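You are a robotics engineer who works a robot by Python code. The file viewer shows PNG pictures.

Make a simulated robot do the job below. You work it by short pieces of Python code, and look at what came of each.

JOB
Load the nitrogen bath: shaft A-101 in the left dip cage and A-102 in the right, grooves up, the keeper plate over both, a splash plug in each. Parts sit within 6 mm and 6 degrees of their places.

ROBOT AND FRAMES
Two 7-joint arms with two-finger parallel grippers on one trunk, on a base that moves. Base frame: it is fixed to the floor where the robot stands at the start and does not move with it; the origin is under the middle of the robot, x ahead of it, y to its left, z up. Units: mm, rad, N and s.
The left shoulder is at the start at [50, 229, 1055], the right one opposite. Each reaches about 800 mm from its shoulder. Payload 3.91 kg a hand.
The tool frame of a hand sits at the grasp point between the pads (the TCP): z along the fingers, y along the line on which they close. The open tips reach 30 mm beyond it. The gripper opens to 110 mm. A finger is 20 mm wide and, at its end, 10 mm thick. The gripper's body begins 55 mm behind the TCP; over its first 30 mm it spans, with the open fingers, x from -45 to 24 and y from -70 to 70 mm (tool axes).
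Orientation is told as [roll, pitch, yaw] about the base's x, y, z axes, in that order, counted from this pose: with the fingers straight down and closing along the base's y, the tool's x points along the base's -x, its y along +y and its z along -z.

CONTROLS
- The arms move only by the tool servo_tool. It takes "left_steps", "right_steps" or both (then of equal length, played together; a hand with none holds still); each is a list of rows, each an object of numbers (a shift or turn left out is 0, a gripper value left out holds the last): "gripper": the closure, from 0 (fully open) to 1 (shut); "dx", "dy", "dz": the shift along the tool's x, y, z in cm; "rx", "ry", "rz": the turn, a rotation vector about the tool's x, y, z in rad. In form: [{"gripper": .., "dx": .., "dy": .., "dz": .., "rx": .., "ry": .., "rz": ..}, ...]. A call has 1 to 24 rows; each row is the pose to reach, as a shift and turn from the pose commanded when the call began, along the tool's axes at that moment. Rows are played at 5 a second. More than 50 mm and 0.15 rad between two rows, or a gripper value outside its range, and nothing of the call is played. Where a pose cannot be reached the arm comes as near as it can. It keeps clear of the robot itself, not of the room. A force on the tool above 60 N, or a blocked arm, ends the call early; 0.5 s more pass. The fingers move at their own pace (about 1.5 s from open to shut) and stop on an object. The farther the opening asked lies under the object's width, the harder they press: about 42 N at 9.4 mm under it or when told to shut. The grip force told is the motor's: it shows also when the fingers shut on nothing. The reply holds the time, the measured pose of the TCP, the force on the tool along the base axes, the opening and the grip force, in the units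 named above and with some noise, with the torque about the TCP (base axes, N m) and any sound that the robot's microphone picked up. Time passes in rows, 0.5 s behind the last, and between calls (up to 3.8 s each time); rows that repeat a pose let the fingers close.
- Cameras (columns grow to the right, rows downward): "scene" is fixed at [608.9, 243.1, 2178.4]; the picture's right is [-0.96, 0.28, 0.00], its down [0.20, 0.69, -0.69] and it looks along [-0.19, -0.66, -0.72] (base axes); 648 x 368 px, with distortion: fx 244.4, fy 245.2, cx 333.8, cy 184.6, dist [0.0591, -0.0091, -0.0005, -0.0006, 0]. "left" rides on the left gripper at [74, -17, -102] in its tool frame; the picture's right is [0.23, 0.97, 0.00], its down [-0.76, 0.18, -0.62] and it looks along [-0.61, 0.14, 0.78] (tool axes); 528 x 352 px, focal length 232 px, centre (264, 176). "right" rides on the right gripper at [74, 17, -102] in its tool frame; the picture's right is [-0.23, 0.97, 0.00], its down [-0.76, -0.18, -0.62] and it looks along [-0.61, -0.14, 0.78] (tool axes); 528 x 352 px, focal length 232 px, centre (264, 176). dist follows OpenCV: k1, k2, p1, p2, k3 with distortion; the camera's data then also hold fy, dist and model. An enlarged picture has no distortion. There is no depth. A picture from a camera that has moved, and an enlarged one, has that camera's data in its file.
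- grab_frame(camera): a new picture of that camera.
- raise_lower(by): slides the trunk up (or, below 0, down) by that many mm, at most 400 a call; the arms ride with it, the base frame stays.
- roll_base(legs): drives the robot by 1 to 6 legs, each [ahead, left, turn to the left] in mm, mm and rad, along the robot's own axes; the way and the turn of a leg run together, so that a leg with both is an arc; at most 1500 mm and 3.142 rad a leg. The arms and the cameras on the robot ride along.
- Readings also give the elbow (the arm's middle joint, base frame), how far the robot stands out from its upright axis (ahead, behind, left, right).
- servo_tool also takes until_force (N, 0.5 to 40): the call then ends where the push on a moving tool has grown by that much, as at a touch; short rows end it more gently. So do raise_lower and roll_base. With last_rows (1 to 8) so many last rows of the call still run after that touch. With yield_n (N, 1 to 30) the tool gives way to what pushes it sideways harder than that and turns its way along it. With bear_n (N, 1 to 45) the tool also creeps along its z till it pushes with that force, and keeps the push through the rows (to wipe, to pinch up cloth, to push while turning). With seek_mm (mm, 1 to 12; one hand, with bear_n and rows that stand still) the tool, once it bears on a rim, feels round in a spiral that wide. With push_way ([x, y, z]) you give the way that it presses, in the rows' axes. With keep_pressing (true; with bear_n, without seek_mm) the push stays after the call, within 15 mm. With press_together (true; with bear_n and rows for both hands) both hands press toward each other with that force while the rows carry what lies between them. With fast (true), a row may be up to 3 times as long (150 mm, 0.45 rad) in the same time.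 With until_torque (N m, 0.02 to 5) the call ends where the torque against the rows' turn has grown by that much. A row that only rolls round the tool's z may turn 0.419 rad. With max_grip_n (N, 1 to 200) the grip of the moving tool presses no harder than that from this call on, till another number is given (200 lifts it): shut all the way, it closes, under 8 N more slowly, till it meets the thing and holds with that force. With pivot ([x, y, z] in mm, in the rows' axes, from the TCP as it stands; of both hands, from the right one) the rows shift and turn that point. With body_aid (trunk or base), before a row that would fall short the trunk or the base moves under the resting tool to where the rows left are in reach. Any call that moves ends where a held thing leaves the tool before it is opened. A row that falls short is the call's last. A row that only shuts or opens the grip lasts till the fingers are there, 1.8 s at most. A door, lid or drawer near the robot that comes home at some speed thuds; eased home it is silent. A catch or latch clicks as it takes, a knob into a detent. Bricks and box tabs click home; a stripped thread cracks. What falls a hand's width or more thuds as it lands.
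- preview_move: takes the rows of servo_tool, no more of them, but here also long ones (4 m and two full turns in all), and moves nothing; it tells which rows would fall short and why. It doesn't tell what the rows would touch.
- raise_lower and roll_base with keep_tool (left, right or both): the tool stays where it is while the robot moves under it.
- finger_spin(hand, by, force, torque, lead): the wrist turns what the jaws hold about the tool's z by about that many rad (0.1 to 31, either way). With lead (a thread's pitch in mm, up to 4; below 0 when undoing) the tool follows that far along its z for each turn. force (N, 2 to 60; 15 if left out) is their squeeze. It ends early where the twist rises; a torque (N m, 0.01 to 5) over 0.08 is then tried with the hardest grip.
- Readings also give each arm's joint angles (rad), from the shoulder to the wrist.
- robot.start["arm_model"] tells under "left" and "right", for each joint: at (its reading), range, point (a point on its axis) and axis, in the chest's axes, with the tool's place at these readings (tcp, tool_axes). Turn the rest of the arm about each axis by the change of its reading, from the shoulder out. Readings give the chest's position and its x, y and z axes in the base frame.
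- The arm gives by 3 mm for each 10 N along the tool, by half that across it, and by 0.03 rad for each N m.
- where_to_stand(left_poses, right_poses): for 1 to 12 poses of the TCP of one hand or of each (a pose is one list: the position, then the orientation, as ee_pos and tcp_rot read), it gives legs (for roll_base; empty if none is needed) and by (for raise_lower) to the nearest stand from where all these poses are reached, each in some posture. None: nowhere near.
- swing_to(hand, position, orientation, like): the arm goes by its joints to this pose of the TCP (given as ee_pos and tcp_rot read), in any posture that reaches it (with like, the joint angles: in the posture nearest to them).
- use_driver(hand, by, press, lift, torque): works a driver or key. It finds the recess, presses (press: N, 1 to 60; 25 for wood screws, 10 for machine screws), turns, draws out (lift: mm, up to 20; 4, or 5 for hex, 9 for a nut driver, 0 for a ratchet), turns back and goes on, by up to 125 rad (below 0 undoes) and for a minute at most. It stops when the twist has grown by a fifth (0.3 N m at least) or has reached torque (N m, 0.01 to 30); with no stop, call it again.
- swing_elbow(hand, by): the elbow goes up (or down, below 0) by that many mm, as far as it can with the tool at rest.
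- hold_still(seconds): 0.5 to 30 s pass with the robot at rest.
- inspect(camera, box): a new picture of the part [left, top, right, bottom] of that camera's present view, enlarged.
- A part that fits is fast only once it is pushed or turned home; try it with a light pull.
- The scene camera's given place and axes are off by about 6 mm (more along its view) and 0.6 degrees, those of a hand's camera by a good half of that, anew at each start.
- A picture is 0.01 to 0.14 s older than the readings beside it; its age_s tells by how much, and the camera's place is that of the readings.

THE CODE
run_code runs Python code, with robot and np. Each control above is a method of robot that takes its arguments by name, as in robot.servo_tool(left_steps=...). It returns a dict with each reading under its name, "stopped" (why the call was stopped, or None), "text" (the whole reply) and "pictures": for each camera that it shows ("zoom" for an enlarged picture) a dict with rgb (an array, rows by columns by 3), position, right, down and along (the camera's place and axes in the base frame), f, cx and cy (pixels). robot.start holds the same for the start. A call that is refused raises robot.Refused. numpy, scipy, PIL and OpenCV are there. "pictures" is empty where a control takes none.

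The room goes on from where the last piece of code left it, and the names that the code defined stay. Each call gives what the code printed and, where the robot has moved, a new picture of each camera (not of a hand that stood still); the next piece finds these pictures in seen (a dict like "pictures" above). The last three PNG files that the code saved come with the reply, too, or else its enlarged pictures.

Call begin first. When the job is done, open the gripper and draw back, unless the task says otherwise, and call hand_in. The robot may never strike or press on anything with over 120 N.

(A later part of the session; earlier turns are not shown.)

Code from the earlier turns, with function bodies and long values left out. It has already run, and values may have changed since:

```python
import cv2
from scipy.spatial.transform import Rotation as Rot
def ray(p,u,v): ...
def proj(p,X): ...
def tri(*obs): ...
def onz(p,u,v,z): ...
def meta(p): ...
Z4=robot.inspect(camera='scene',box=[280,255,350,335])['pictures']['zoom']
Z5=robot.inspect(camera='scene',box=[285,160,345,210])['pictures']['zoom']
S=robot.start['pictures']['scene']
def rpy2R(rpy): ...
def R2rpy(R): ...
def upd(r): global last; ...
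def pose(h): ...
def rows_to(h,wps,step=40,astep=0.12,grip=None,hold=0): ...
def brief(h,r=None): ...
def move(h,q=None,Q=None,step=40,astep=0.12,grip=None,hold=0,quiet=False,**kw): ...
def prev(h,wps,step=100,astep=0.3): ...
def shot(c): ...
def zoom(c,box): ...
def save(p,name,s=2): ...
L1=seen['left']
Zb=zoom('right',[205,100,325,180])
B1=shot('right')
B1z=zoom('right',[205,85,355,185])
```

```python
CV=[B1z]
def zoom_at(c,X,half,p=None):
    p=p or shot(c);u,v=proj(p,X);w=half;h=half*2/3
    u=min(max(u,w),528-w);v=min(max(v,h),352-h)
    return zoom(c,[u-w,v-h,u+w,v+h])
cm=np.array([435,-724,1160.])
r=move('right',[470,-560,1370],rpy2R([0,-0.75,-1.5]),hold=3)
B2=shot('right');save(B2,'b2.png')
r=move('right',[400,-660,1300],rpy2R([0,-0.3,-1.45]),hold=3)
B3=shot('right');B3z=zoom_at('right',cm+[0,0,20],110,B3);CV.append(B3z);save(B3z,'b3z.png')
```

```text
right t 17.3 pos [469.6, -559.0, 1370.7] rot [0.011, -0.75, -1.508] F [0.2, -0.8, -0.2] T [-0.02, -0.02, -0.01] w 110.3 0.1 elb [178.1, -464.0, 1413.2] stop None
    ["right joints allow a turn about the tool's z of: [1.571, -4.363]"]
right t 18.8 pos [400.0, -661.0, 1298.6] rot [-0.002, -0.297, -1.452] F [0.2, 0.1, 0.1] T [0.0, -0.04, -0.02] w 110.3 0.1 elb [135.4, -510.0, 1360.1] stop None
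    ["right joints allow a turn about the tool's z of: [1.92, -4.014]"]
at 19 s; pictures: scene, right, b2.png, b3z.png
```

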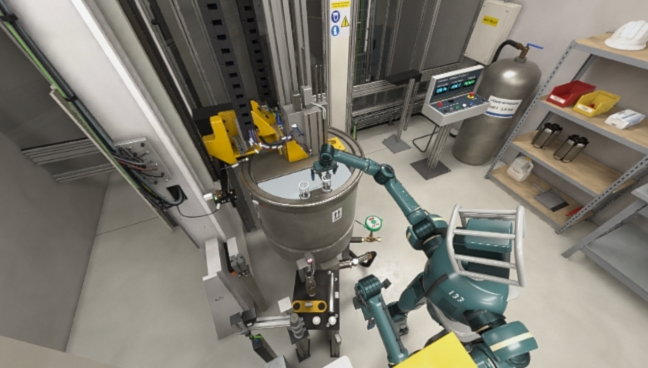

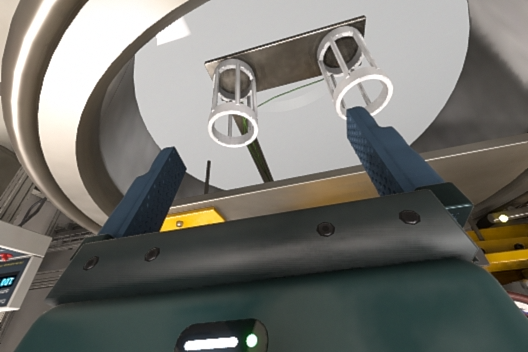

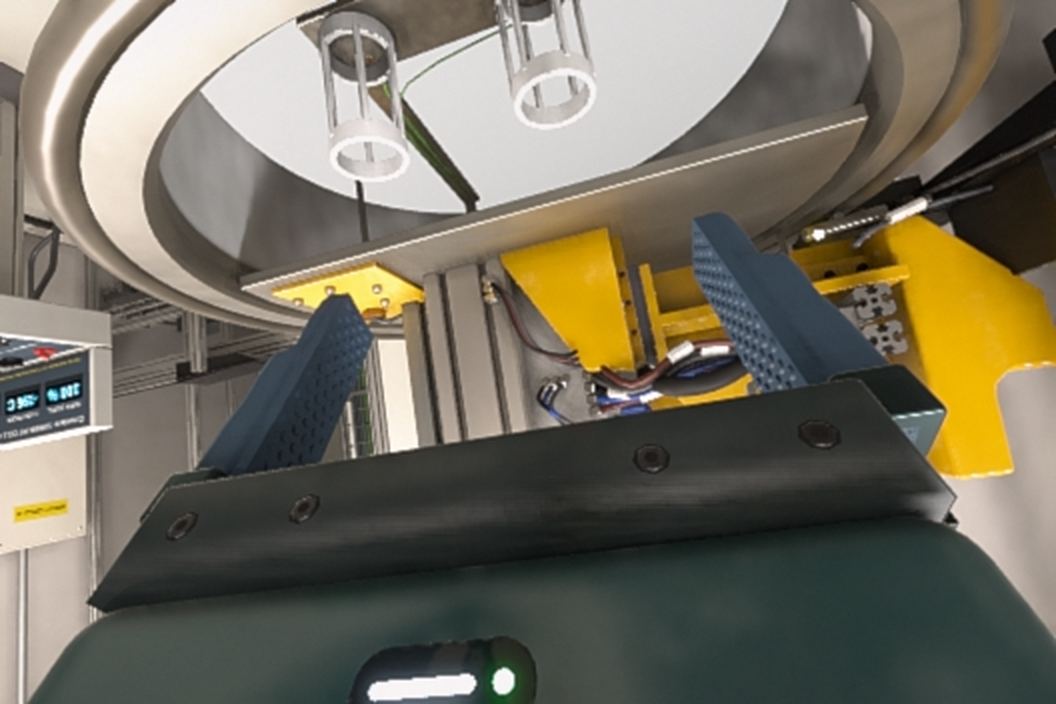

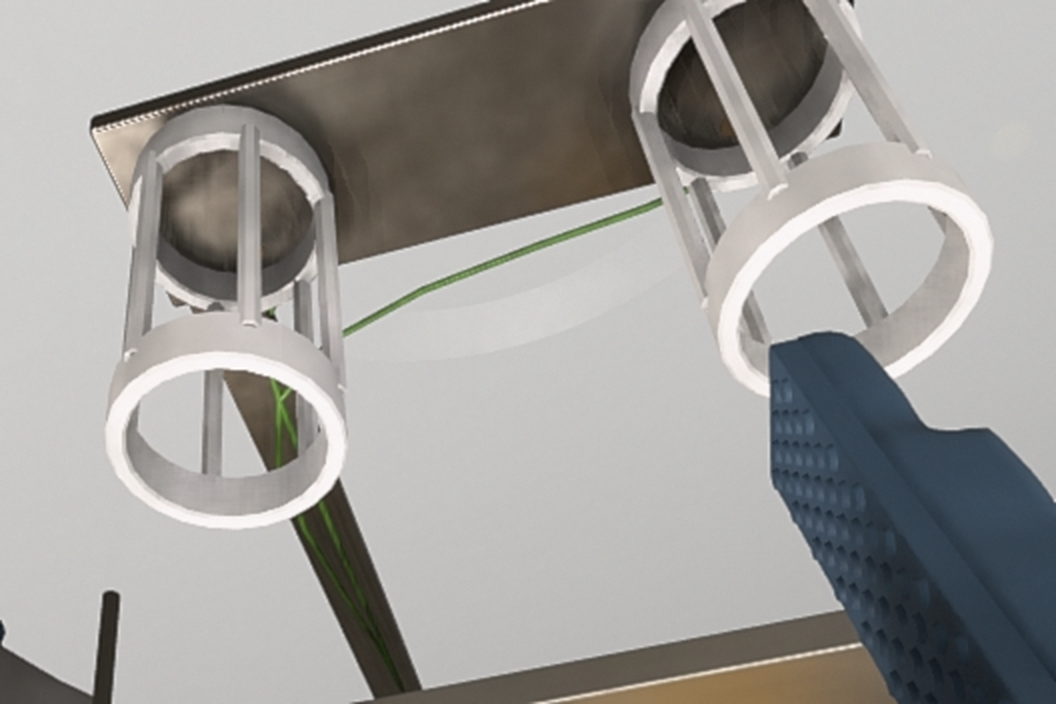

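```python
views=[([350,-660,1300],[0,-0.2,-0.7]),([340,-640,1300],[0,-0.15,-0.1]),([440,-620,1300],[0,-0.3,-2.0]),([470,-610,1290],[0,-0.55,-1.6])]
for q,e in views:
    r=prev('right',[(q,rpy2R(e))])
ims=[]
for q,e in views:
    move('right',q,rpy2R(e),hold=3)
    z=zoom_at('right',cm+[0,0,20],120);CV.append(z);ims.append(z['rgb'])
save(np.vstack([np.hstack(ims[:2]),np.hstack(ims[2:])]),'m.png',1)
```

```text
3 every row is in reach
5 every row is in reach
2 every row is in reach
1 every row is in reach
right t 20.8 pos [350.5, -660.2, 1301.5] rot [0.0, -0.199, -0.698] F [-0.1, -0.3, -0.5] T [0.03, -0.05, -0.01] w 110.3 0.1 elb [95.5, -530.0, 1319.2] stop None
    ["right joints allow a turn about the tool's z of: [2.618, -3.316]"]
right t 22.5 pos [339.1, -639.1, 1297.9] rot [-0.006, -0.145, -0.098] F [-0.3, -0.2, -0.3] T [-0.01, -0.01, 0.02] w 110.3 0.0 elb [86.5, -528.2, 1321.0] stop None
    ["right joints allow a turn about the tool's z of: [3.142, -2.618]"]
right t 26.4 pos [439.6, -618.6, 1301.7] rot [0.0, -0.296, -1.997] F [0.1, 0.0, 0.4] T [0.03, -0.03, -0.02] w 110.3 0.2 elb [200.4, -476.2, 1378.7] stop None
    ["right joints allow a turn about the tool's z of: [1.396, -4.538]"]
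right t 27.9 pos [471.5, -610.9, 1289.6] rot [0.004, -0.549, -1.604] F [0.7, 0.4, 0.7] T [0.03, -0.02, 0.03] w 110.3 0.1 elb [184.9, -485.2, 1373.2] stop None
    ["right joints allow a turn about the tool's z of: [1.571, -4.363]"]
at 28 s; pictures: scene, right, m.png
```

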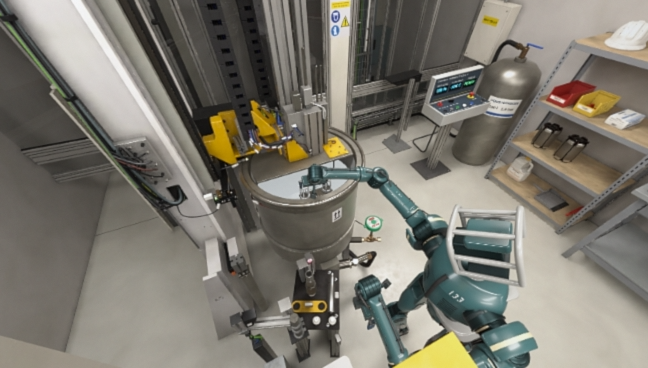

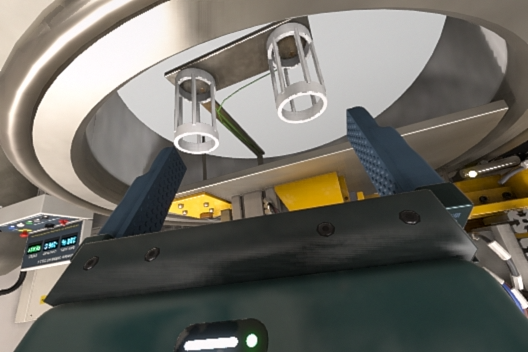

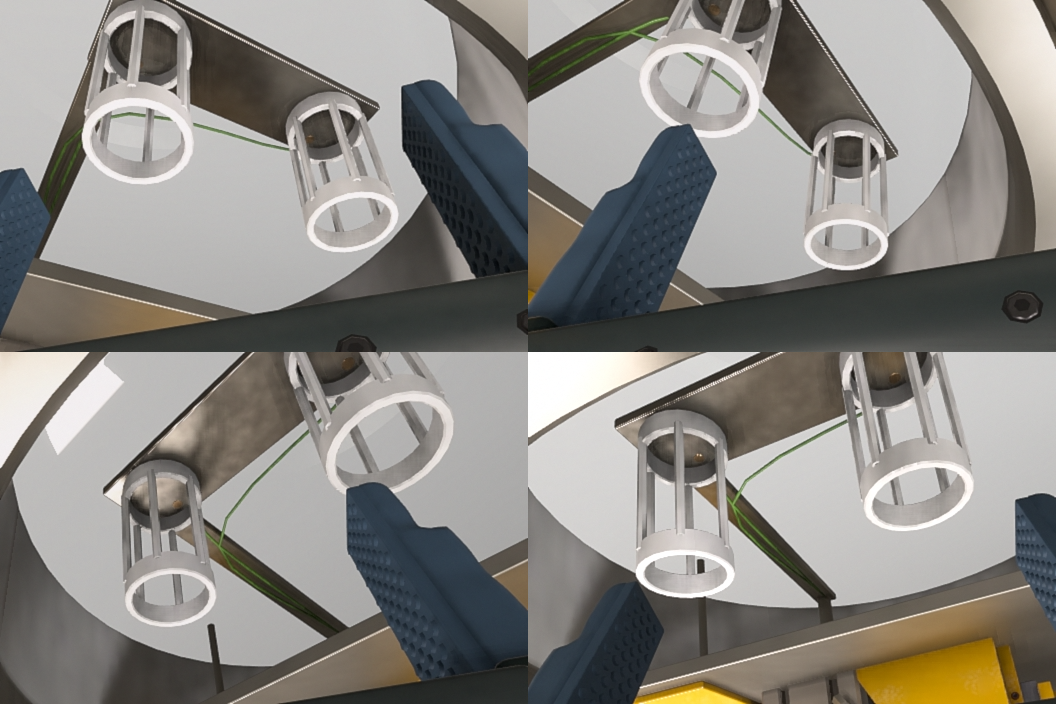

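```python
from scipy.ndimage import map_coordinates,gaussian_filter
from scipy.optimize import least_squares
def corr(p,x):
    Rc=np.stack([p['right'],p['down'],p['along']],1)
    U,_,Vt=np.linalg.svd(Rc);Rc=U@Vt
    R=Rc@Rot.from_rotvec(x[3:6]).as_matrix()
    q=dict(p);q['position']=np.array(p['position'])+Rc@x[:3];q['right'],q['down'],q['along']=R.T
    return q
def circ(C,r,n=(0,0,1),N=72,th=None):
    n=np.array(n,float);n/=np.linalg.norm(n);a=np.cross(n,[0.3,1,0.1]);a/=np.linalg.norm(a);b=np.cross(n,a)
    th=np.linspace(0,2*np.pi,N,endpoint=False) if th is None else th
    return np.array(C)+r*(np.outer(np.cos(th),a)+np.outer(np.sin(th),b))
def gray(p): return gaussian_filter(p['rgb'].astype(float).mean(2),0.7)
def samp(G,uv): return map_coordinates(G,[uv[...,1]-0.5,uv[...,0]-0.5],order=1,cval=np.nan)
def edges(p,C,r,s,sign,thr=8,G=None,N=72,n=(0,0,1)):
    G=gray(p) if G is None else G
    rs=np.arange(r-s,r+s+.01,0.1)
    uv=np.stack([proj(p,circ(C,x,n,N)) for x in rs],1)
    I=samp(G,uv);out=[]
    for i in range(N):
        if np.isnan(I[i]).any(): continue
        g=sign*(I[i,6:]-I[i,:-6]);k=np.argmax(g)
        if g[k]>thr and 0<k<len(g)-1:
            w=np.clip(g-0.7*g[k],0,None);w[np.abs(np.arange(len(g))-k)>8]=0
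            out.append((w[:,None]*uv[i,3:-3]).sum(0)/w.sum())
    return np.array(out).reshape(-1,2)
def backz(p,uv,z):
    d=p['along'][None]+((uv[:,0]-p['cx'])/p['f'])[:,None]*p['right']+((uv[:,1]-p['cy'])/p['f'])[:,None]*p['down']
    return p['position']+d*((z-p['position'][2])/d[:,2])[:,None]
def ringinit(p,C,r,s=7):
    G=gray(p);best=None
    for dx in np.arange(-s,s+.1,0.5):
        for dy in np.arange(-s,s+.1,0.5):
            v=np.nanmean(samp(G,proj(p,circ(C+np.array([dx,dy,0]),r))))
            if best is None or v>best[0]: best=(v,dx,dy)
    return C+np.array([best[1],best[2],0])
def draw(p,items,s=1):
    im=cv2.resize(p['rgb'],None,fx=s,fy=s,interpolation=cv2.INTER_CUBIC).copy()
    for uv,col in items:
        for u,v in np.atleast_2d(uv): cv2.circle(im,(int(round((u*s-.5)*8)),int(round((v*s-.5)*8))),8,col,-1,cv2.LINE_AA,3)
    return im
CL=np.array([503.7,-715.5,1183.]);CR=np.array([366.4,-731.5,1183.])
obsC=[];ims=[]
for i,p in enumerate(CV):
    it=[]
    for j,C in enumerate((CL,CR)):
        c=ringinit(p,C,25)
        ei=edges(p,c,22.5,2.5,+1);eo=edges(p,c,27.5,2.5,-1)
        print(i,j,c,len(ei),len(eo),np.median(np.linalg.norm(backz(p,ei,1183)-c,axis=1)),np.median(np.linalg.norm(backz(p,eo,1183)-c,axis=1)))
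        obsC.append((i,j,ei,eo));it+=[(ei,(255,0,0)),(eo,(0,0,255))]
    ims.append(draw(p,it))
save(np.vstack([np.hstack(ims[:3]),np.hstack(ims[3:])]),'m.png',1)
```

```text
0 0 [ 504.7 -719.  1183. ] 72 72 23.43081878311657 27.896288459194295
0 1 [ 365.4 -738.5 1183. ] 69 72 23.456646597694526 27.749591701625445
1 0 [ 502.2 -717.5 1183. ] 58 62 23.288575755999208 27.696448411249392
1 1 [ 363.9 -738.5 1183. ] 72 72 23.275084755820963 27.694623349430906
2 0 [ 502.7 -721.  1183. ] 71 72 23.232113583048438 27.67456100145124
2 1 [ 364.4 -738.5 1183. ] 49 49 22.16855577301987 26.975164687270038
3 0 [ 503.7 -719.  1183. ] 71 72 23.00643574296467 27.72978745799679
3 1 [ 365.9 -738.5 1183. ] 68 66 23.155023215496392 27.408319125981794
4 0 [ 502.2 -714.5 1183. ] 60 62 23.43221384937723 27.48994384724314
4 1 [ 363.9 -734.5 1183. ] 72 72 23.292407473374134 27.6513245600813
5 0 [ 502.2 -719.5 1183. ] 72 72 23.297244736677122 27.757408013049126
5 1 [ 363.4 -738.5 1183. ] 71 72 22.960605567389273 28.24404141761937
at 28 s; pictures: m.png
```

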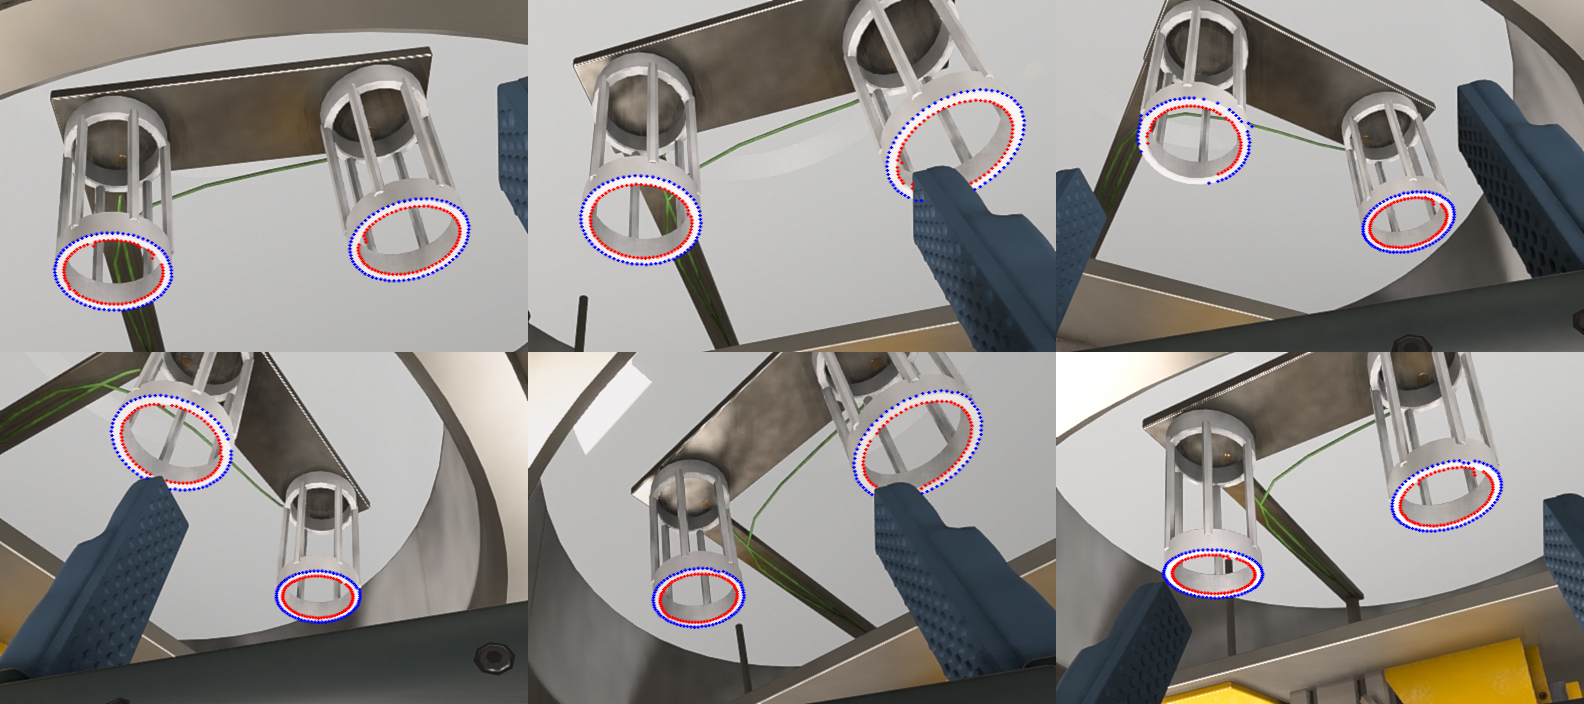

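```python
CL=np.array([502.7,-718.5,1183.]);CR=np.array([364.4,-738.5,1183.])
obsC=[]
for i,p in enumerate(CV):
    for j,C in enumerate((CL,CR)):
        c=ringinit(p,C,25.5,5)
        obsC.append((i,j,edges(p,c,23.2,1.8,+1),edges(p,c,27.7,1.8,-1)))
def resC(x):
    he=x[:6];cs=[np.array([x[6],x[7],x[10]]),np.array([x[8],x[9],x[10]])];out=[]
    ps=[corr(p,he+x[13+6*i:19+6*i]) for i,p in enumerate(CV)]
    for i,j,ei,eo in obsC:
        out.append((np.linalg.norm(backz(ps[i],ei,x[10])-cs[j],axis=1)-x[11])/0.4)
        out.append((np.linalg.norm(backz(ps[i],eo,x[10])-cs[j],axis=1)-x[12])/0.4)
    out.append(he[:3]/2.5);out.append(he[3:]/0.005)
    out.append((x[13:].reshape(-1,6)/np.array([.4,.4,.4,.0015,.0015,.0015])).ravel())
    return np.concatenate(out)
x0=np.r_[np.zeros(6),CL[:2],CR[:2],1183,23.2,27.7,np.zeros(6*len(CV))]
s=least_squares(resC,x0,loss='soft_l1',x_scale='jac')
cov=np.linalg.inv(s.jac.T@s.jac);sd=np.sqrt(np.diag(cov))
print(s.x[:3],s.x[3:6]*1000,s.x[6:13]);print(sd[:3],sd[3:6]*1000,sd[6:13]);print(s.x[13:].reshape(-1,6)*[1,1,1,1000,1000,1000])
print(np.linalg.norm(s.x[6:8]-s.x[8:10]))
```

```text
[ 3.8   1.97 -2.8 ] [ 1.48 -0.19  1.42] [ 506.16 -716.57  367.91 -736.63 1186.04   23.24   27.78]
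[0.8  1.61 2.02] [1.17 3.16 2.36] [0.88 0.79 0.59 0.63 2.07 0.17 0.2 ]
[[-0.38 -0.24  1.1   0.83 -2.51 -0.77]
 [-0.   -0.02 -0.06  0.64 -0.32 -0.  ]
 [ 1.1  -0.34 -0.13 -0.27  1.95  1.85]
 [-0.16  1.04 -0.11 -2.01 -0.18  0.15]
 [ 0.58  0.53 -0.01 -0.47  0.06  0.61]
 [-0.27 -0.18 -0.13  0.84  0.54 -1.52]]
139.70716736165403
at 28 s; pictures: none, as the robot has not moved
```

```python
HE=s.x[:6].copy()
L0=robot.start['pictures']['left'];L2=shot('left')
print('box corner',tri((L0,283,105),(L2,277,73)))
print('motor top',tri((L1,460,258),(L2,420,202)))
print('post top',tri((L2,178,195),(Z4,228,293)))
print('sensor',tri((L2,25,82),(Z4,298,27)))
print('drain',tri((corr(B1,HE),113,10),(S,373,223)))
move('right',[430,-520,1330],rpy2R([0,-0.3,-1.2]))
move('right',[420,-330,1250],rpy2R([0,-0.1,-0.3]))
prev('left',[([300,130,1230],None)])
```

```text
box corner (array([481.57,  28.82, 724.06]), [0.7, 0.7])
motor top (array([ 544.17,  267.81, 1036.3 ]), [1.3, 1.3])
post top (array([ 681.91, -126.65,  972.36]), [0.9, 0.9])
sensor (array([ 557.31, -411.96,  885.4 ]), [0.2, 0.2])
drain (array([  24.25, -687.9 ,  655.53]), [5.6, 5.6])
right t 29.2 pos [429.8, -518.3, 1331.8] rot [-0.001, -0.304, -1.194] F [0.6, -0.9, -0.1] T [-0.02, 0.0, 0.03] w 110.3 0.0 elb [148.2, -499.7, 1372.3] stop None
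    ["right joints allow a turn about the tool's z of: [1.745, -4.189]"]
right t 31.2 pos [418.4, -331.7, 1248.2] rot [-0.003, -0.099, -0.308] F [0.0, -0.4, -0.1] T [0.01, 0.0, -0.02] w 110.3 0.0 elb [165.0, -496.4, 1359.1] stop None
    ["right joints allow a turn about the tool's z of: [2.094, -4.014]"]
2 every row is in reach
at 31 s; pictures: scene, right
```

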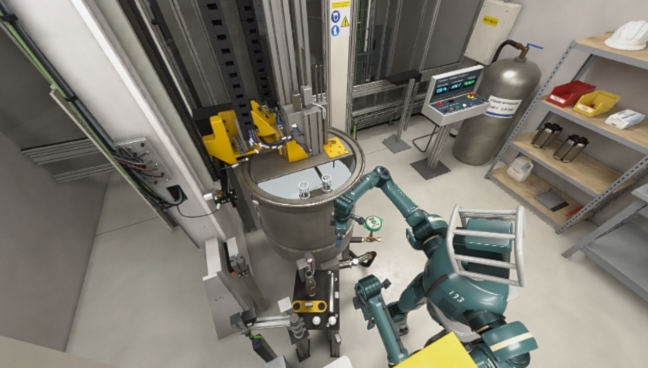

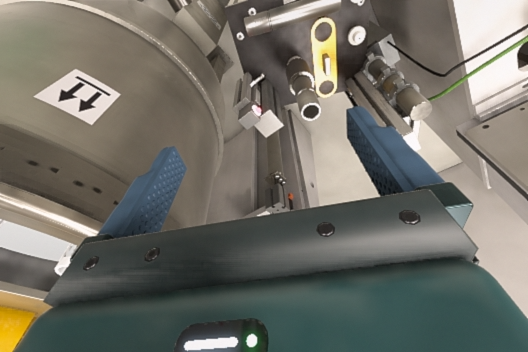

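```python
move('left',[320,110,1230],rpy2R([0,0,0.3]))
r=upd(robot.raise_lower(by=-200));brief('left');brief('right')
```

```text
left t 32.6 pos [321.1, 110.1, 1228.5] rot [-0.003, -0.003, 0.297] F [0.9, 1.0, 0.0] T [0.0, 0.02, 0.0] w 110.2 0.1 elb [296.5, 402.0, 1337.9] stop None
    ["left joints allow a turn about the tool's z of: [4.887, -1.222]"]
left t 35.6 pos [319.8, 111.4, 1028.3] rot [0.002, -0.001, 0.294] F [0.1, 0.5, 0.4] T [-0.01, 0.02, 0.02] w 110.2 0.1 elb [294.0, 402.1, 1142.3] stop None
right t 35.6 pos [419.7, -331.8, 1047.9] rot [-0.003, -0.099, -0.31] F [0.0, -0.3, 0.6] T [-0.04, 0.01, 0.04] w 110.3 0.0 elb [168.1, -496.1, 1165.5] stop None
at 36 s; pictures: scene, right, left
```

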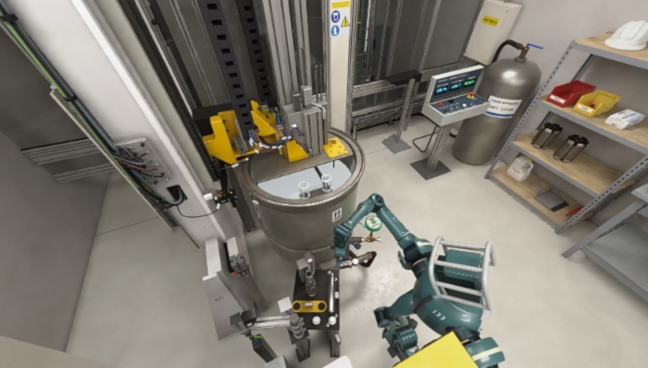

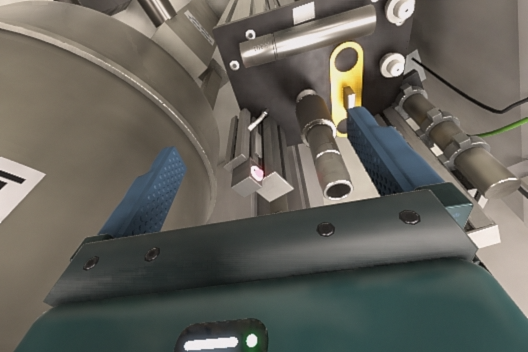

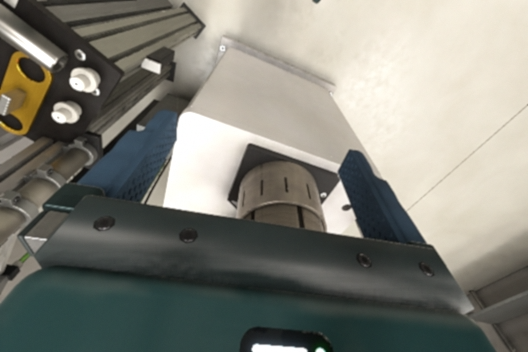

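```python
SV=[]
views=[([430,-240,900],[0,0,0]),([450,-230,900],[0,0.1,0.6]),([450,-230,890],[0,0.1,-0.55]),([480,-150,900],[0,0.05,-1.3])]
for q,e in views: prev('right',[(q,rpy2R(e))])
PT=dict(plug1=[509,-135,725],plug2=[589,-161,725],keeper=[612,-245,705],a101=[474,-275,710],a101g=[445,-370,710])
def grabset():
    p=shot('right');d={'full':p}
    for k,X in PT.items():
        u,v=proj(p,X)
        if 0<u<528 and 0<v<230: d[k]=zoom_at('right',X,dict(keeper=90,a101=120).get(k,48),p)
    SV.append(d);return d
for q,e in views:
    move('right',q,rpy2R(e),hold=3);grabset()
save(np.vstack([np.hstack([d['full']['rgb'] for d in SV[:2]]),np.hstack([d['full']['rgb'] for d in SV[2:]])]),'m.png',1.5)
```

```text
2 every row is in reach
4 every row is in reach
2 every row is in reach
4 every row is in reach
right t 37.3 pos [429.8, -238.1, 900.8] rot [0.003, 0.001, -0.001] F [0.8, -0.3, 0.0] T [0.02, -0.01, 0.03] w 110.3 0.0 elb [235.1, -461.1, 1137.1] stop None
    ["right joints allow a turn about the tool's z of: [2.094, -3.84]"]
right t 39.2 pos [450.6, -230.5, 899.9] rot [0.002, 0.096, 0.605] F [0.1, 0.1, -0.4] T [-0.01, 0.03, 0.04] w 110.3 0.1 elb [266.3, -439.1, 1137.2] stop None
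    ["right joints allow a turn about the tool's z of: [2.793, -3.316]"]
right t 41.9 pos [447.8, -231.4, 890.5] rot [-0.003, 0.099, -0.553] F [0.4, 0.4, -0.2] T [-0.01, -0.02, -0.01] w 110.3 0.0 elb [255.3, -446.5, 1142.1] stop None
    ["right joints allow a turn about the tool's z of: [1.745, -4.363]"]
right t 44.0 pos [481.0, -149.3, 899.4] rot [-0.002, 0.057, -1.299] F [0.4, 0.1, -0.5] T [0.01, 0.0, 0.0] w 110.3 0.1 elb [295.0, -379.2, 1167.5] stop None
    ["right joints allow a turn about the tool's z of: [0.873, -5.236]"]
at 44 s; pictures: scene, right, m.png
```

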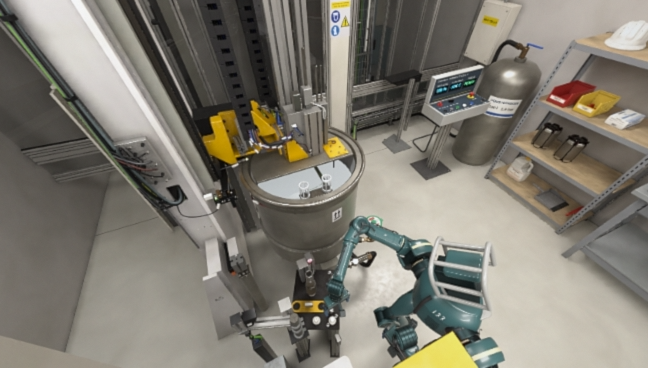

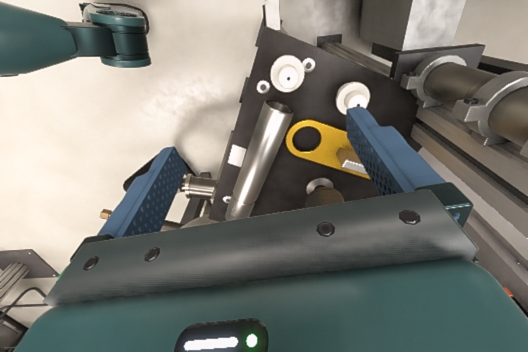

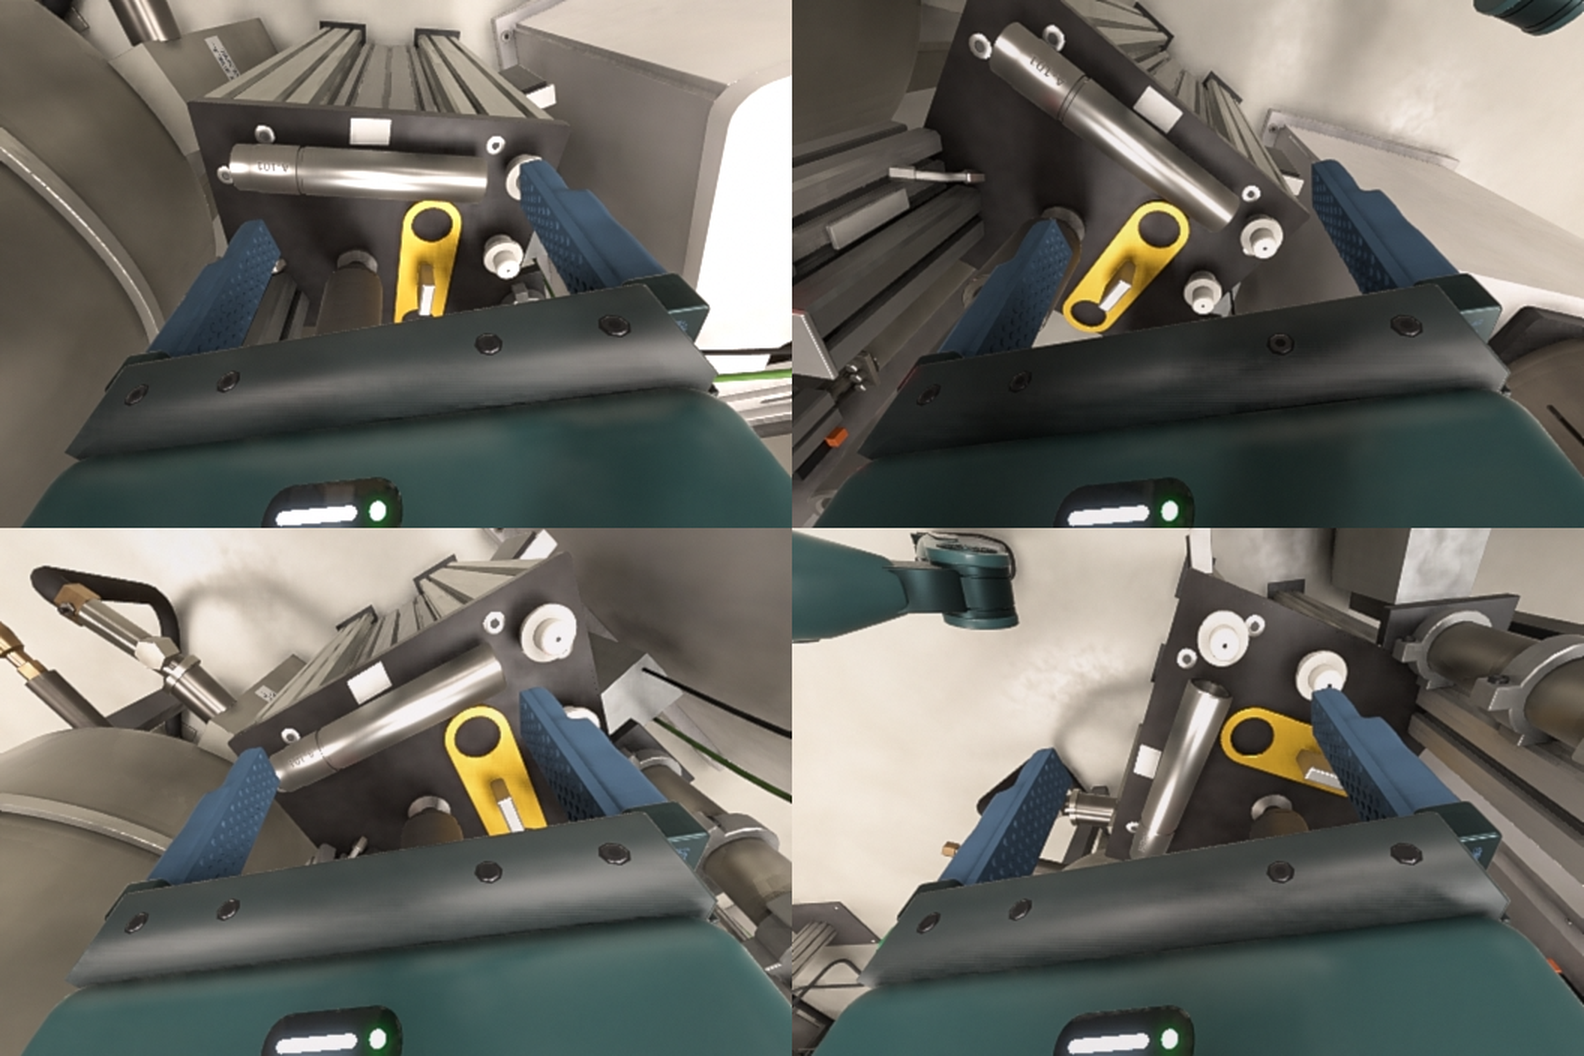

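```python
def tile(lst,nc,name,s=1):
    a=[(p['rgb'] if isinstance(p,dict) else p) for p in lst]
    a=[cv2.resize(x,(a[0].shape[1],a[0].shape[0])) for x in a]
    while len(a)%nc: a.append(np.zeros_like(a[0]))
    save(np.vstack([np.hstack(a[i:i+nc]) for i in range(0,len(a),nc)]),name,s)
tile([SV[1]['plug1'],SV[2]['plug1'],SV[3]['plug1'],SV[0]['plug2'],SV[1]['plug2'],SV[3]['plug2']],3,'m1.png')
tile([d['keeper'] for d in SV],2,'m2.png',1.5)
tile([d['a101'] for d in SV],2,'m3.png',1.5)
```

```text
at 44 s; pictures: m1.png, m2.png, m3.png
```

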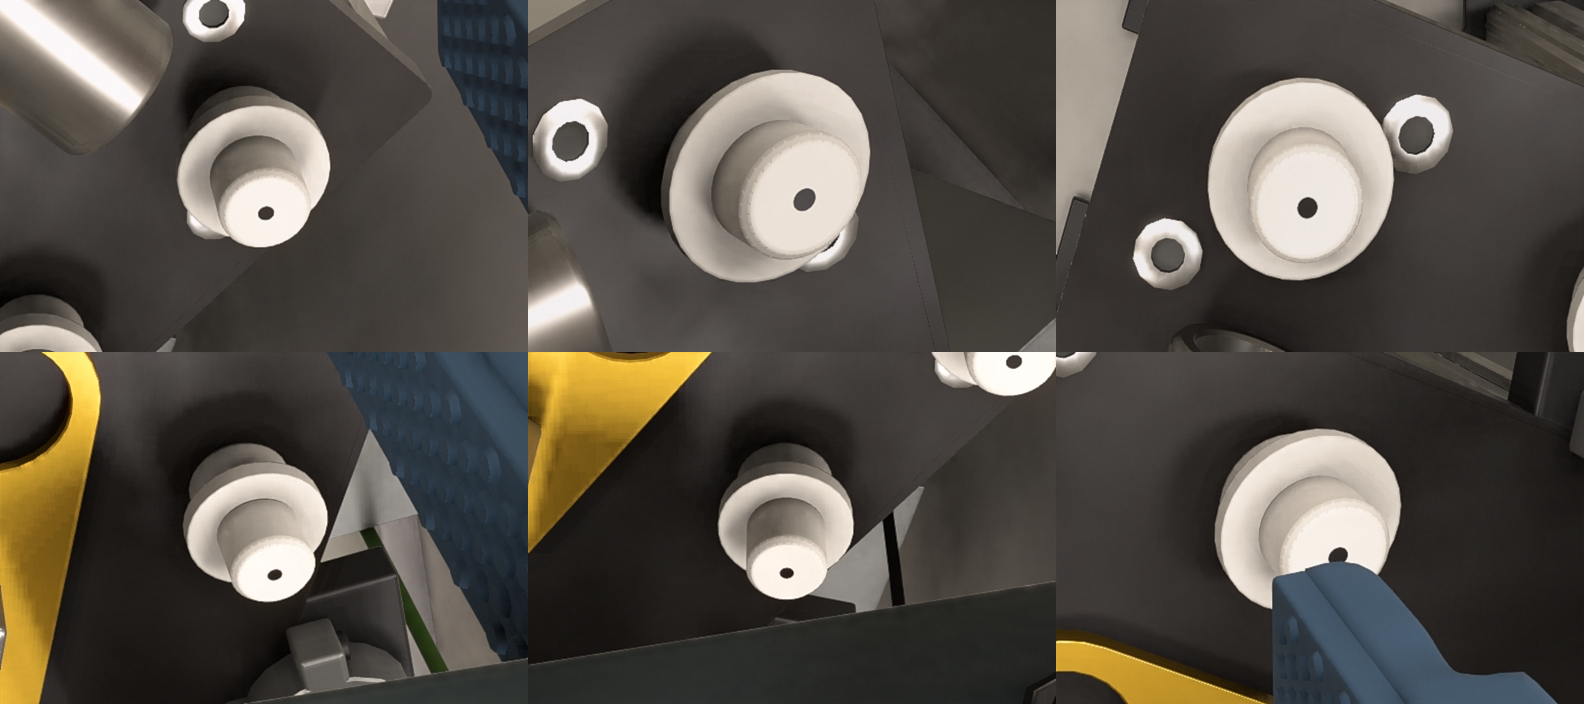

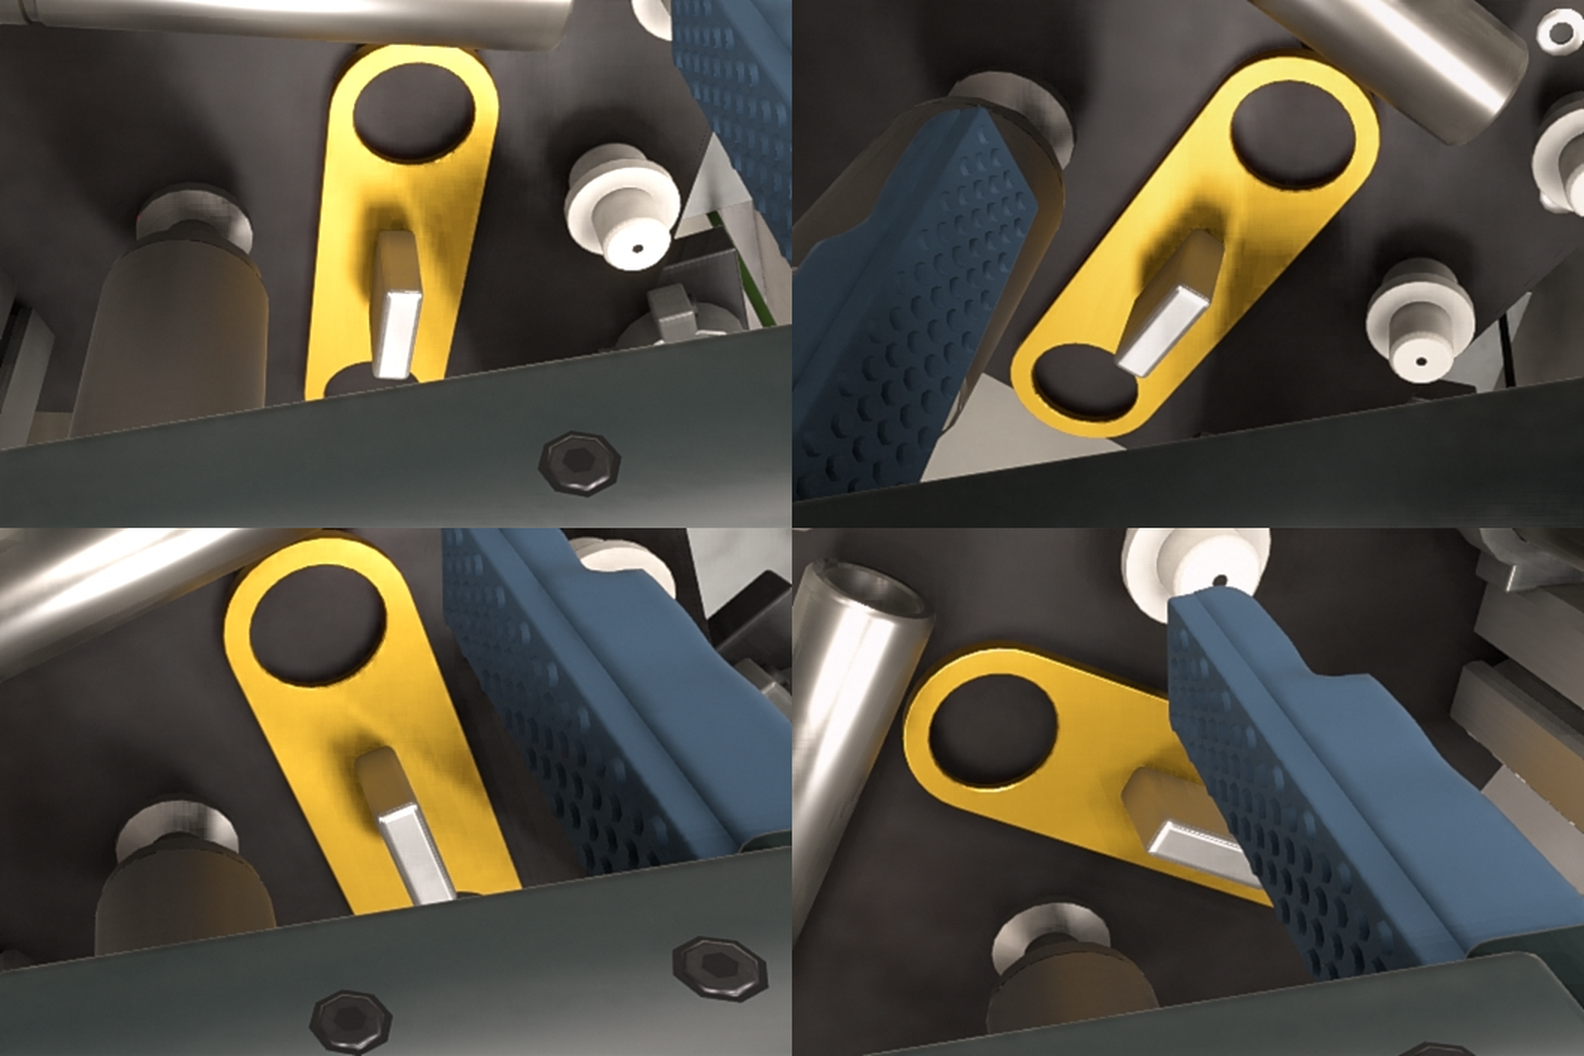

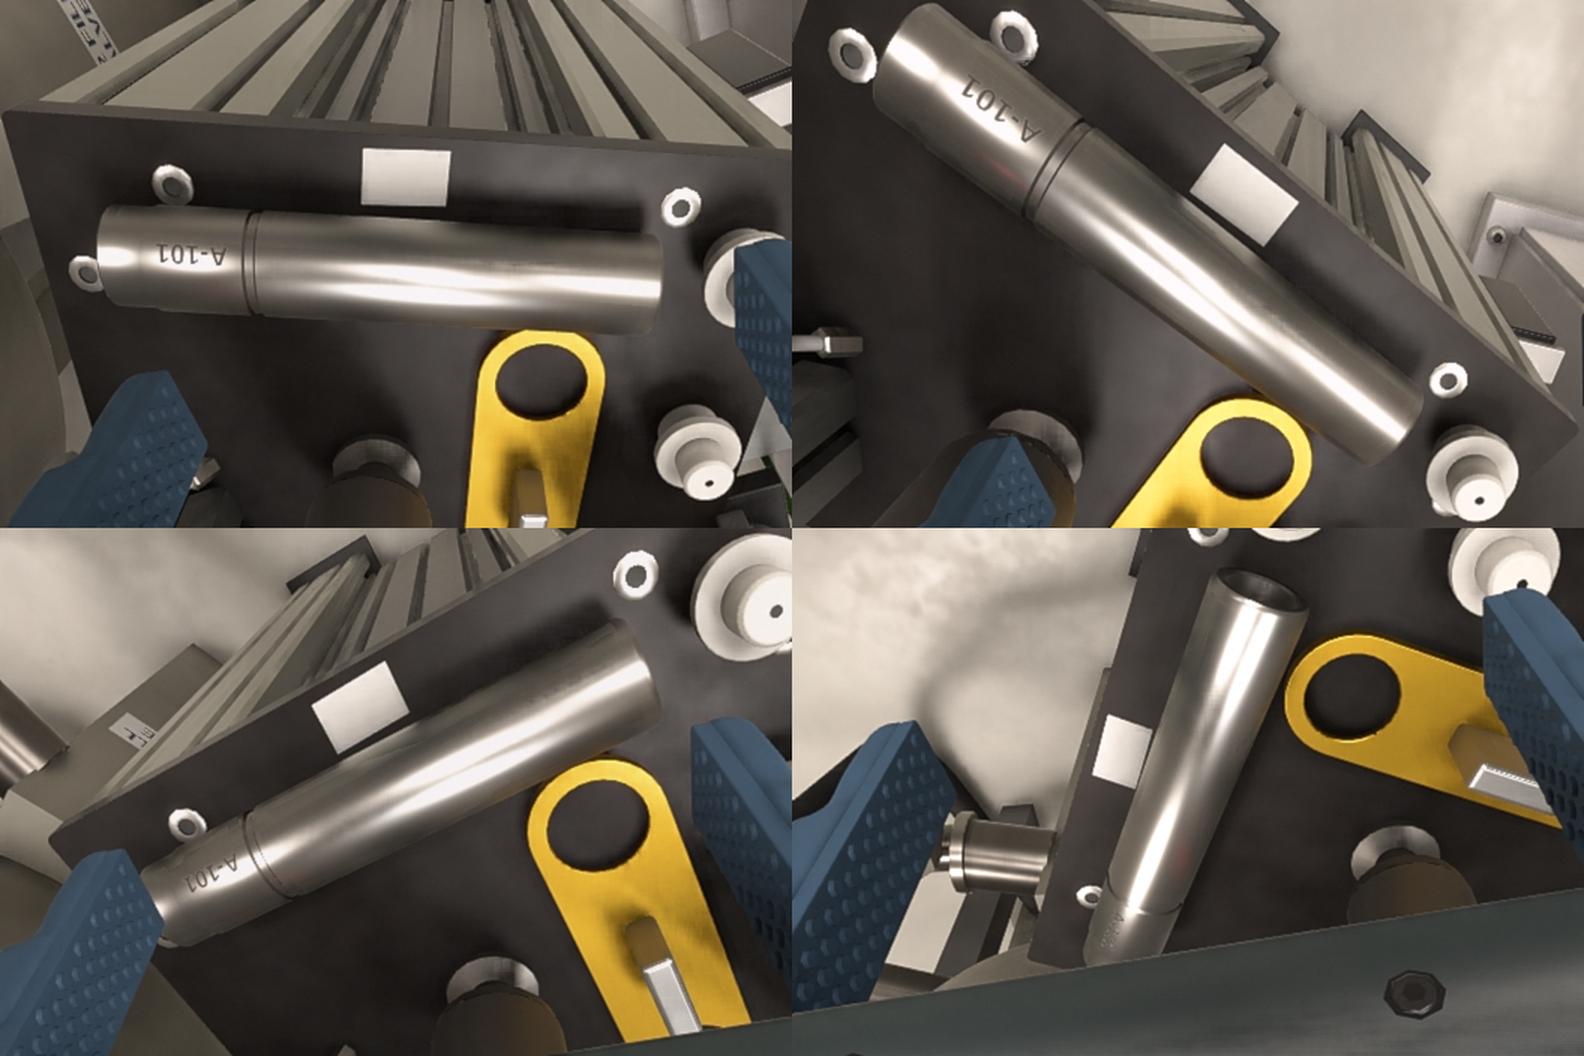

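```python
for k,p in SV[0].items(): print(k,p['position'],p['along']*100)
O=[] # (view, pic, name, u, v)
def add(i,key,name,u,v,s=1):
    O.append((i,SV[i][key],name,(u/s)%528,(v/s)%352))
add(1,'plug1','p1',266,213);add(1,'plug1','A',214,13)
add(2,'plug1','p1',804.5,199.5);add(2,'plug1','A',570.5,141.5)
add(3,'plug1','p1',1307.5,208);add(3,'plug1','A',1168,255)
add(0,'plug2','p2',274.5,574.5);add(1,'plug2','p2',786.5,573);add(3,'plug2','p2',1338,555.5)
for i,dd in enumerate([dict(A=(681,207.5),C=(173,186),D=(86,274),a=(363,149),b=(451,151),c=(446,206),d=(361,205)),
  dict(A=(1448.5,381),C=(1014,38),D=(852,55),a=(1225,144),b=(1298,203),c=(1265,246),d=(1190,190)),
  dict(A=(636,576.5),C=(187,827),a=(312,706),b=(387,661),c=(409,711),d=(339,754)),
  dict(C=(1090,897),a=(1092,774),b=(1105,715),c=(1152,726),d=(1138,788))]):
    for n,(u,v) in dd.items(): add(i,'a101',n,u,v,1.5)
names=sorted({o[2] for o in O})
X0=np.array([tri(*[(o[1],o[3],o[4]) for o in O if o[2]==n])[0] for n in names])
nC=13+6*len(CV)
def resAll(x):
    out=[resC(x[:nC])*0.4]
    X=x[nC:nC+3*len(names)].reshape(-1,3);e=x[nC+3*len(names):].reshape(-1,6)
    for i,p,n,u,v in O:
        out.append((proj(corr(p,x[:6]+e[i]),X[names.index(n)])-[u,v])/(0.25*p['f']/232+0.3))
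    out.append((e/np.array([.4,.4,.4,.0015,.0015,.0015])).ravel())
    out.append(0.9*x[:3]/2.5);out.append(0.9*x[3:6]/0.005)
    out.append(0.9*(x[13:nC].reshape(-1,6)/np.array([.4,.4,.4,.0015,.0015,.0015])).ravel())
    return np.concatenate(out)
s2=least_squares(resAll,np.r_[s.x,X0.ravel(),np.zeros(24)],loss='soft_l1',x_scale='jac')
sd=np.sqrt(np.diag(np.linalg.inv(s2.jac.T@s2.jac)));x=s2.x
print(x[:3],x[3:6]*1000,x[6:13]);print(sd[:3],sd[3:6]*1000,sd[6:13])
for n,X in zip(names,x[nC:nC+3*len(names)].reshape(-1,3)): print(n,X)
print(x[nC+3*len(names):].reshape(-1,6)*[1,1,1,1000,1000,1000])
```

```text
full [ 355.1 -220.9 1003.7] [ 60.58 -13.98 -78.32]
plug1 [ 355.1 -220.9 1003.7] [ 60.58 -13.98 -78.32]
plug2 [ 355.1 -220.9 1003.7] [ 60.58 -13.98 -78.32]
keeper [ 355.1 -220.9 1003.7] [ 60.58 -13.98 -78.32]
a101 [ 355.1 -220.9 1003.7] [ 60.58 -13.98 -78.32]
a101g [ 355.1 -220.9 1003.7] [ 60.58 -13.98 -78.32]
[ 3.53  0.87 -3.52] [ 0.48 -1.12  1.61] [ 506.43 -717.24  367.03 -737.4  1184.1    23.43   28.02]
[0.82 1.35 1.46] [1.54 3.07 2.45] [0.62 0.76 0.48 0.6  1.77 0.12 0.14]
A [ 480.89 -156.62  701.18]
C [ 425.73 -350.86  700.89]
D [ 450.82 -401.94  703.07]
a [ 430.05 -273.63  699.88]
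b [ 438.39 -240.92  701.03]
c [ 458.7  -247.98  698.29]
d [ 450.83 -281.45  697.69]
p1 [ 507.94 -135.2   745.44]
p2 [ 589.91 -159.87  745.13]
[[-0.12 -0.05  0.11  0.13 -0.72  0.34]
 [-0.01  0.21 -0.01 -0.86 -0.07 -0.29]
 [-0.04 -0.07  0.02  0.49 -0.27  0.39]
 [-0.08 -0.03 -0.09 -0.14  0.02 -0.67]]
at 44 s; pictures: none, as the robot has not moved
```

```python
HE=x[:6].copy();CL=np.array([x[6],x[7],x[10]]);CR=np.array([x[8],x[9],x[10]])
P1=x[nC:nC+3*len(names)].reshape(-1,3)[names.index('p1')];P2=x[nC:nC+3*len(names)].reshape(-1,3)[names.index('p2')]
def c_(p): return corr(p,HE)
K=[c_(d['keeper']) for d in SV]
def kk(i,u,v): return (K[i],(u/1.5)%528,(v/1.5)%352)
# tab top corners
t1=tri(kk(0,385,291),kk(1,1182,285),kk(2,379,815),kk(3,1148,852));t2=tri(kk(0,422,291),kk(1,1211,301),kk(2,416,803),kk(3,1165,819))
t3=tri(kk(0,374,378),kk(1,1116,361));t4=tri(kk(0,408,379),kk(1,1141,379))
print(t1,t2,t3,t4)
def yel(p):
    a=p['rgb'].astype(float);return gaussian_filter(a[...,0]-a[...,2],0.7)
def fitc(pts):
    f=lambda x:np.linalg.norm(pts[:,:2]-x[:2],axis=1)-x[2]
    s=least_squares(f,np.r_[pts[:,:2].mean(0),20],loss='soft_l1',f_scale=0.3);return s.x,np.std(f(s.x))
for z in (703,706):
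  for i in range(4):
    c=onz(*kk(i,*[(413,112),(1292,135),(318,626),(993,731)][i]),z)
    e=edges(K[i],c,21,4,+1,G=yel(K[i]));print(z,i,fitc(backz(K[i],e,z)))
  c=onz(*kk(1,1085,383),z);e=edges(K[1],c,21,4,+1,G=yel(K[1]));print('far',fitc(backz(K[1],e,z)))
# lying shaft silhouettes
A=[c_(d['a101']) for d in SV]
def aa(i,u,v): return (A[i],(u/1.5)%528,(v/1.5)%352)
sil=[(0,150,206),(0,300,214),(0,620,233),(0,150,308),(0,300,317),(0,620,333),(1,1150,169),(1,1380,352),(1,930,146),(1,1060,244),(1,1330,436),(2,300,789),(2,590,632),(2,250,916),(2,630,738),(3,1190,640),(3,1130,825),(3,1290,662),(3,1200,865)]
def f(x):
    a=np.array([x[0],-275,x[1]]);d=np.array([np.sin(x[2]),np.cos(x[2]),0]);o=[]
    for sI in sil:
        p,r_=ray(*aa(*sI));n=np.cross(d,r_);n/=np.linalg.norm(n);o.append(abs((p-a)@n)-x[3])
    return o
s3=least_squares(f,[474,719,0.28,19]);print(s3.x,np.degrees(s3.x[2]),s3.fun)
```

```text
(array([ 591.4 , -244.26,  743.  ]), [0.6, 0.5, 0.6, 0.7]) (array([ 594.42, -232.87,  742.92]), [0.5, 0.7, 0.7, 0.1]) (array([ 623.42, -255.8 ,  751.77]), [0.5, 0.5]) (array([ 641.77, -245.66,  737.36]), [0.9, 0.9])
703 0 (array([ 548.8 , -223.99,   20.78]), np.float64(0.17042694168056946))
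703 1 (array([ 547.55, -224.31,   21.01]), np.float64(0.13926767947342822))
703 2 (array([ 547.91, -225.22,   21.09]), np.float64(0.13901988028506532))
703 3 (array([ 546.88, -226.58,   20.99]), np.float64(0.1864844562102368))
far (array([ 684.17, -265.83,   20.95]), np.float64(0.2432388170685882))
706 0 (array([ 546.88, -223.92,   20.58]), np.float64(0.17010413091293686))
706 1 (array([ 545.96, -224.56,   20.81]), np.float64(0.1381716937535507))
706 2 (array([ 546.48, -224.76,   20.88]), np.float64(0.13785912718081936))
706 3 (array([ 546.25, -225.11,   20.79]), np.float64(0.18472084451514859))
far (array([ 681.26, -265.68,   20.75]), np.float64(0.24068624894173082))
[473.37 715.37   0.29  19.66] 16.607265277190642 [-0.36 -0.14 -0.38  0.31  0.77  0.48  1.6   1.63 -1.17 -0.2  -1.61 -1.34 -0.02 -0.9   0.8   0.36 -1.38  1.23  0.32]
at 44 s; pictures: none, as the robot has not moved
```

```python
TV=[]
move('right',[470,-200,1040],rpy2R([0,0,-0.8]),quiet=True)
for q,e in [([520,-250,1040],[0,-0.2,-0.7]),([500,-320,1040],[0,-0.3,0.1]),([510,-360,1040],[0,-0.25,0.7])]:
    move('right',q,rpy2R(e),hold=3)
    TV.append(zoom_at('right',[578,-314,940],60))
tile(TV+[Zb],2,'m.png',1.5)
```

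```text
right t 46.5 pos [521.8, -253.1, 1038.9] rot [0.002, -0.2, -0.707] F [0.3, -0.8, 0.4] T [0.01, 0.0, 0.01] w 110.3 0.1 elb [253.7, -408.9, 1199.8] stop None
    ["right joints allow a turn about the tool's z of: [1.745, -4.363]"]
right t 48.6 pos [499.2, -316.8, 1039.8] rot [-0.002, -0.302, 0.106] F [0.3, 1.1, -0.5] T [0.03, -0.02, 0.0] w 110.3 0.0 elb [193.4, -481.5, 1164.6] stop None
    ["right joints allow a turn about the tool's z of: [2.443, -3.491]"]
right t 50.3 pos [511.0, -361.4, 1041.4] rot [0.0, -0.252, 0.7] F [-0.5, 0.2, 0.0] T [0.0, -0.03, 0.02] w 110.3 0.0 elb [196.0, -483.7, 1150.8] stop None
    ["right joints allow a turn about the tool's z of: [3.316, -2.618]"]
at 50 s; pictures: scene, right, m.png
```

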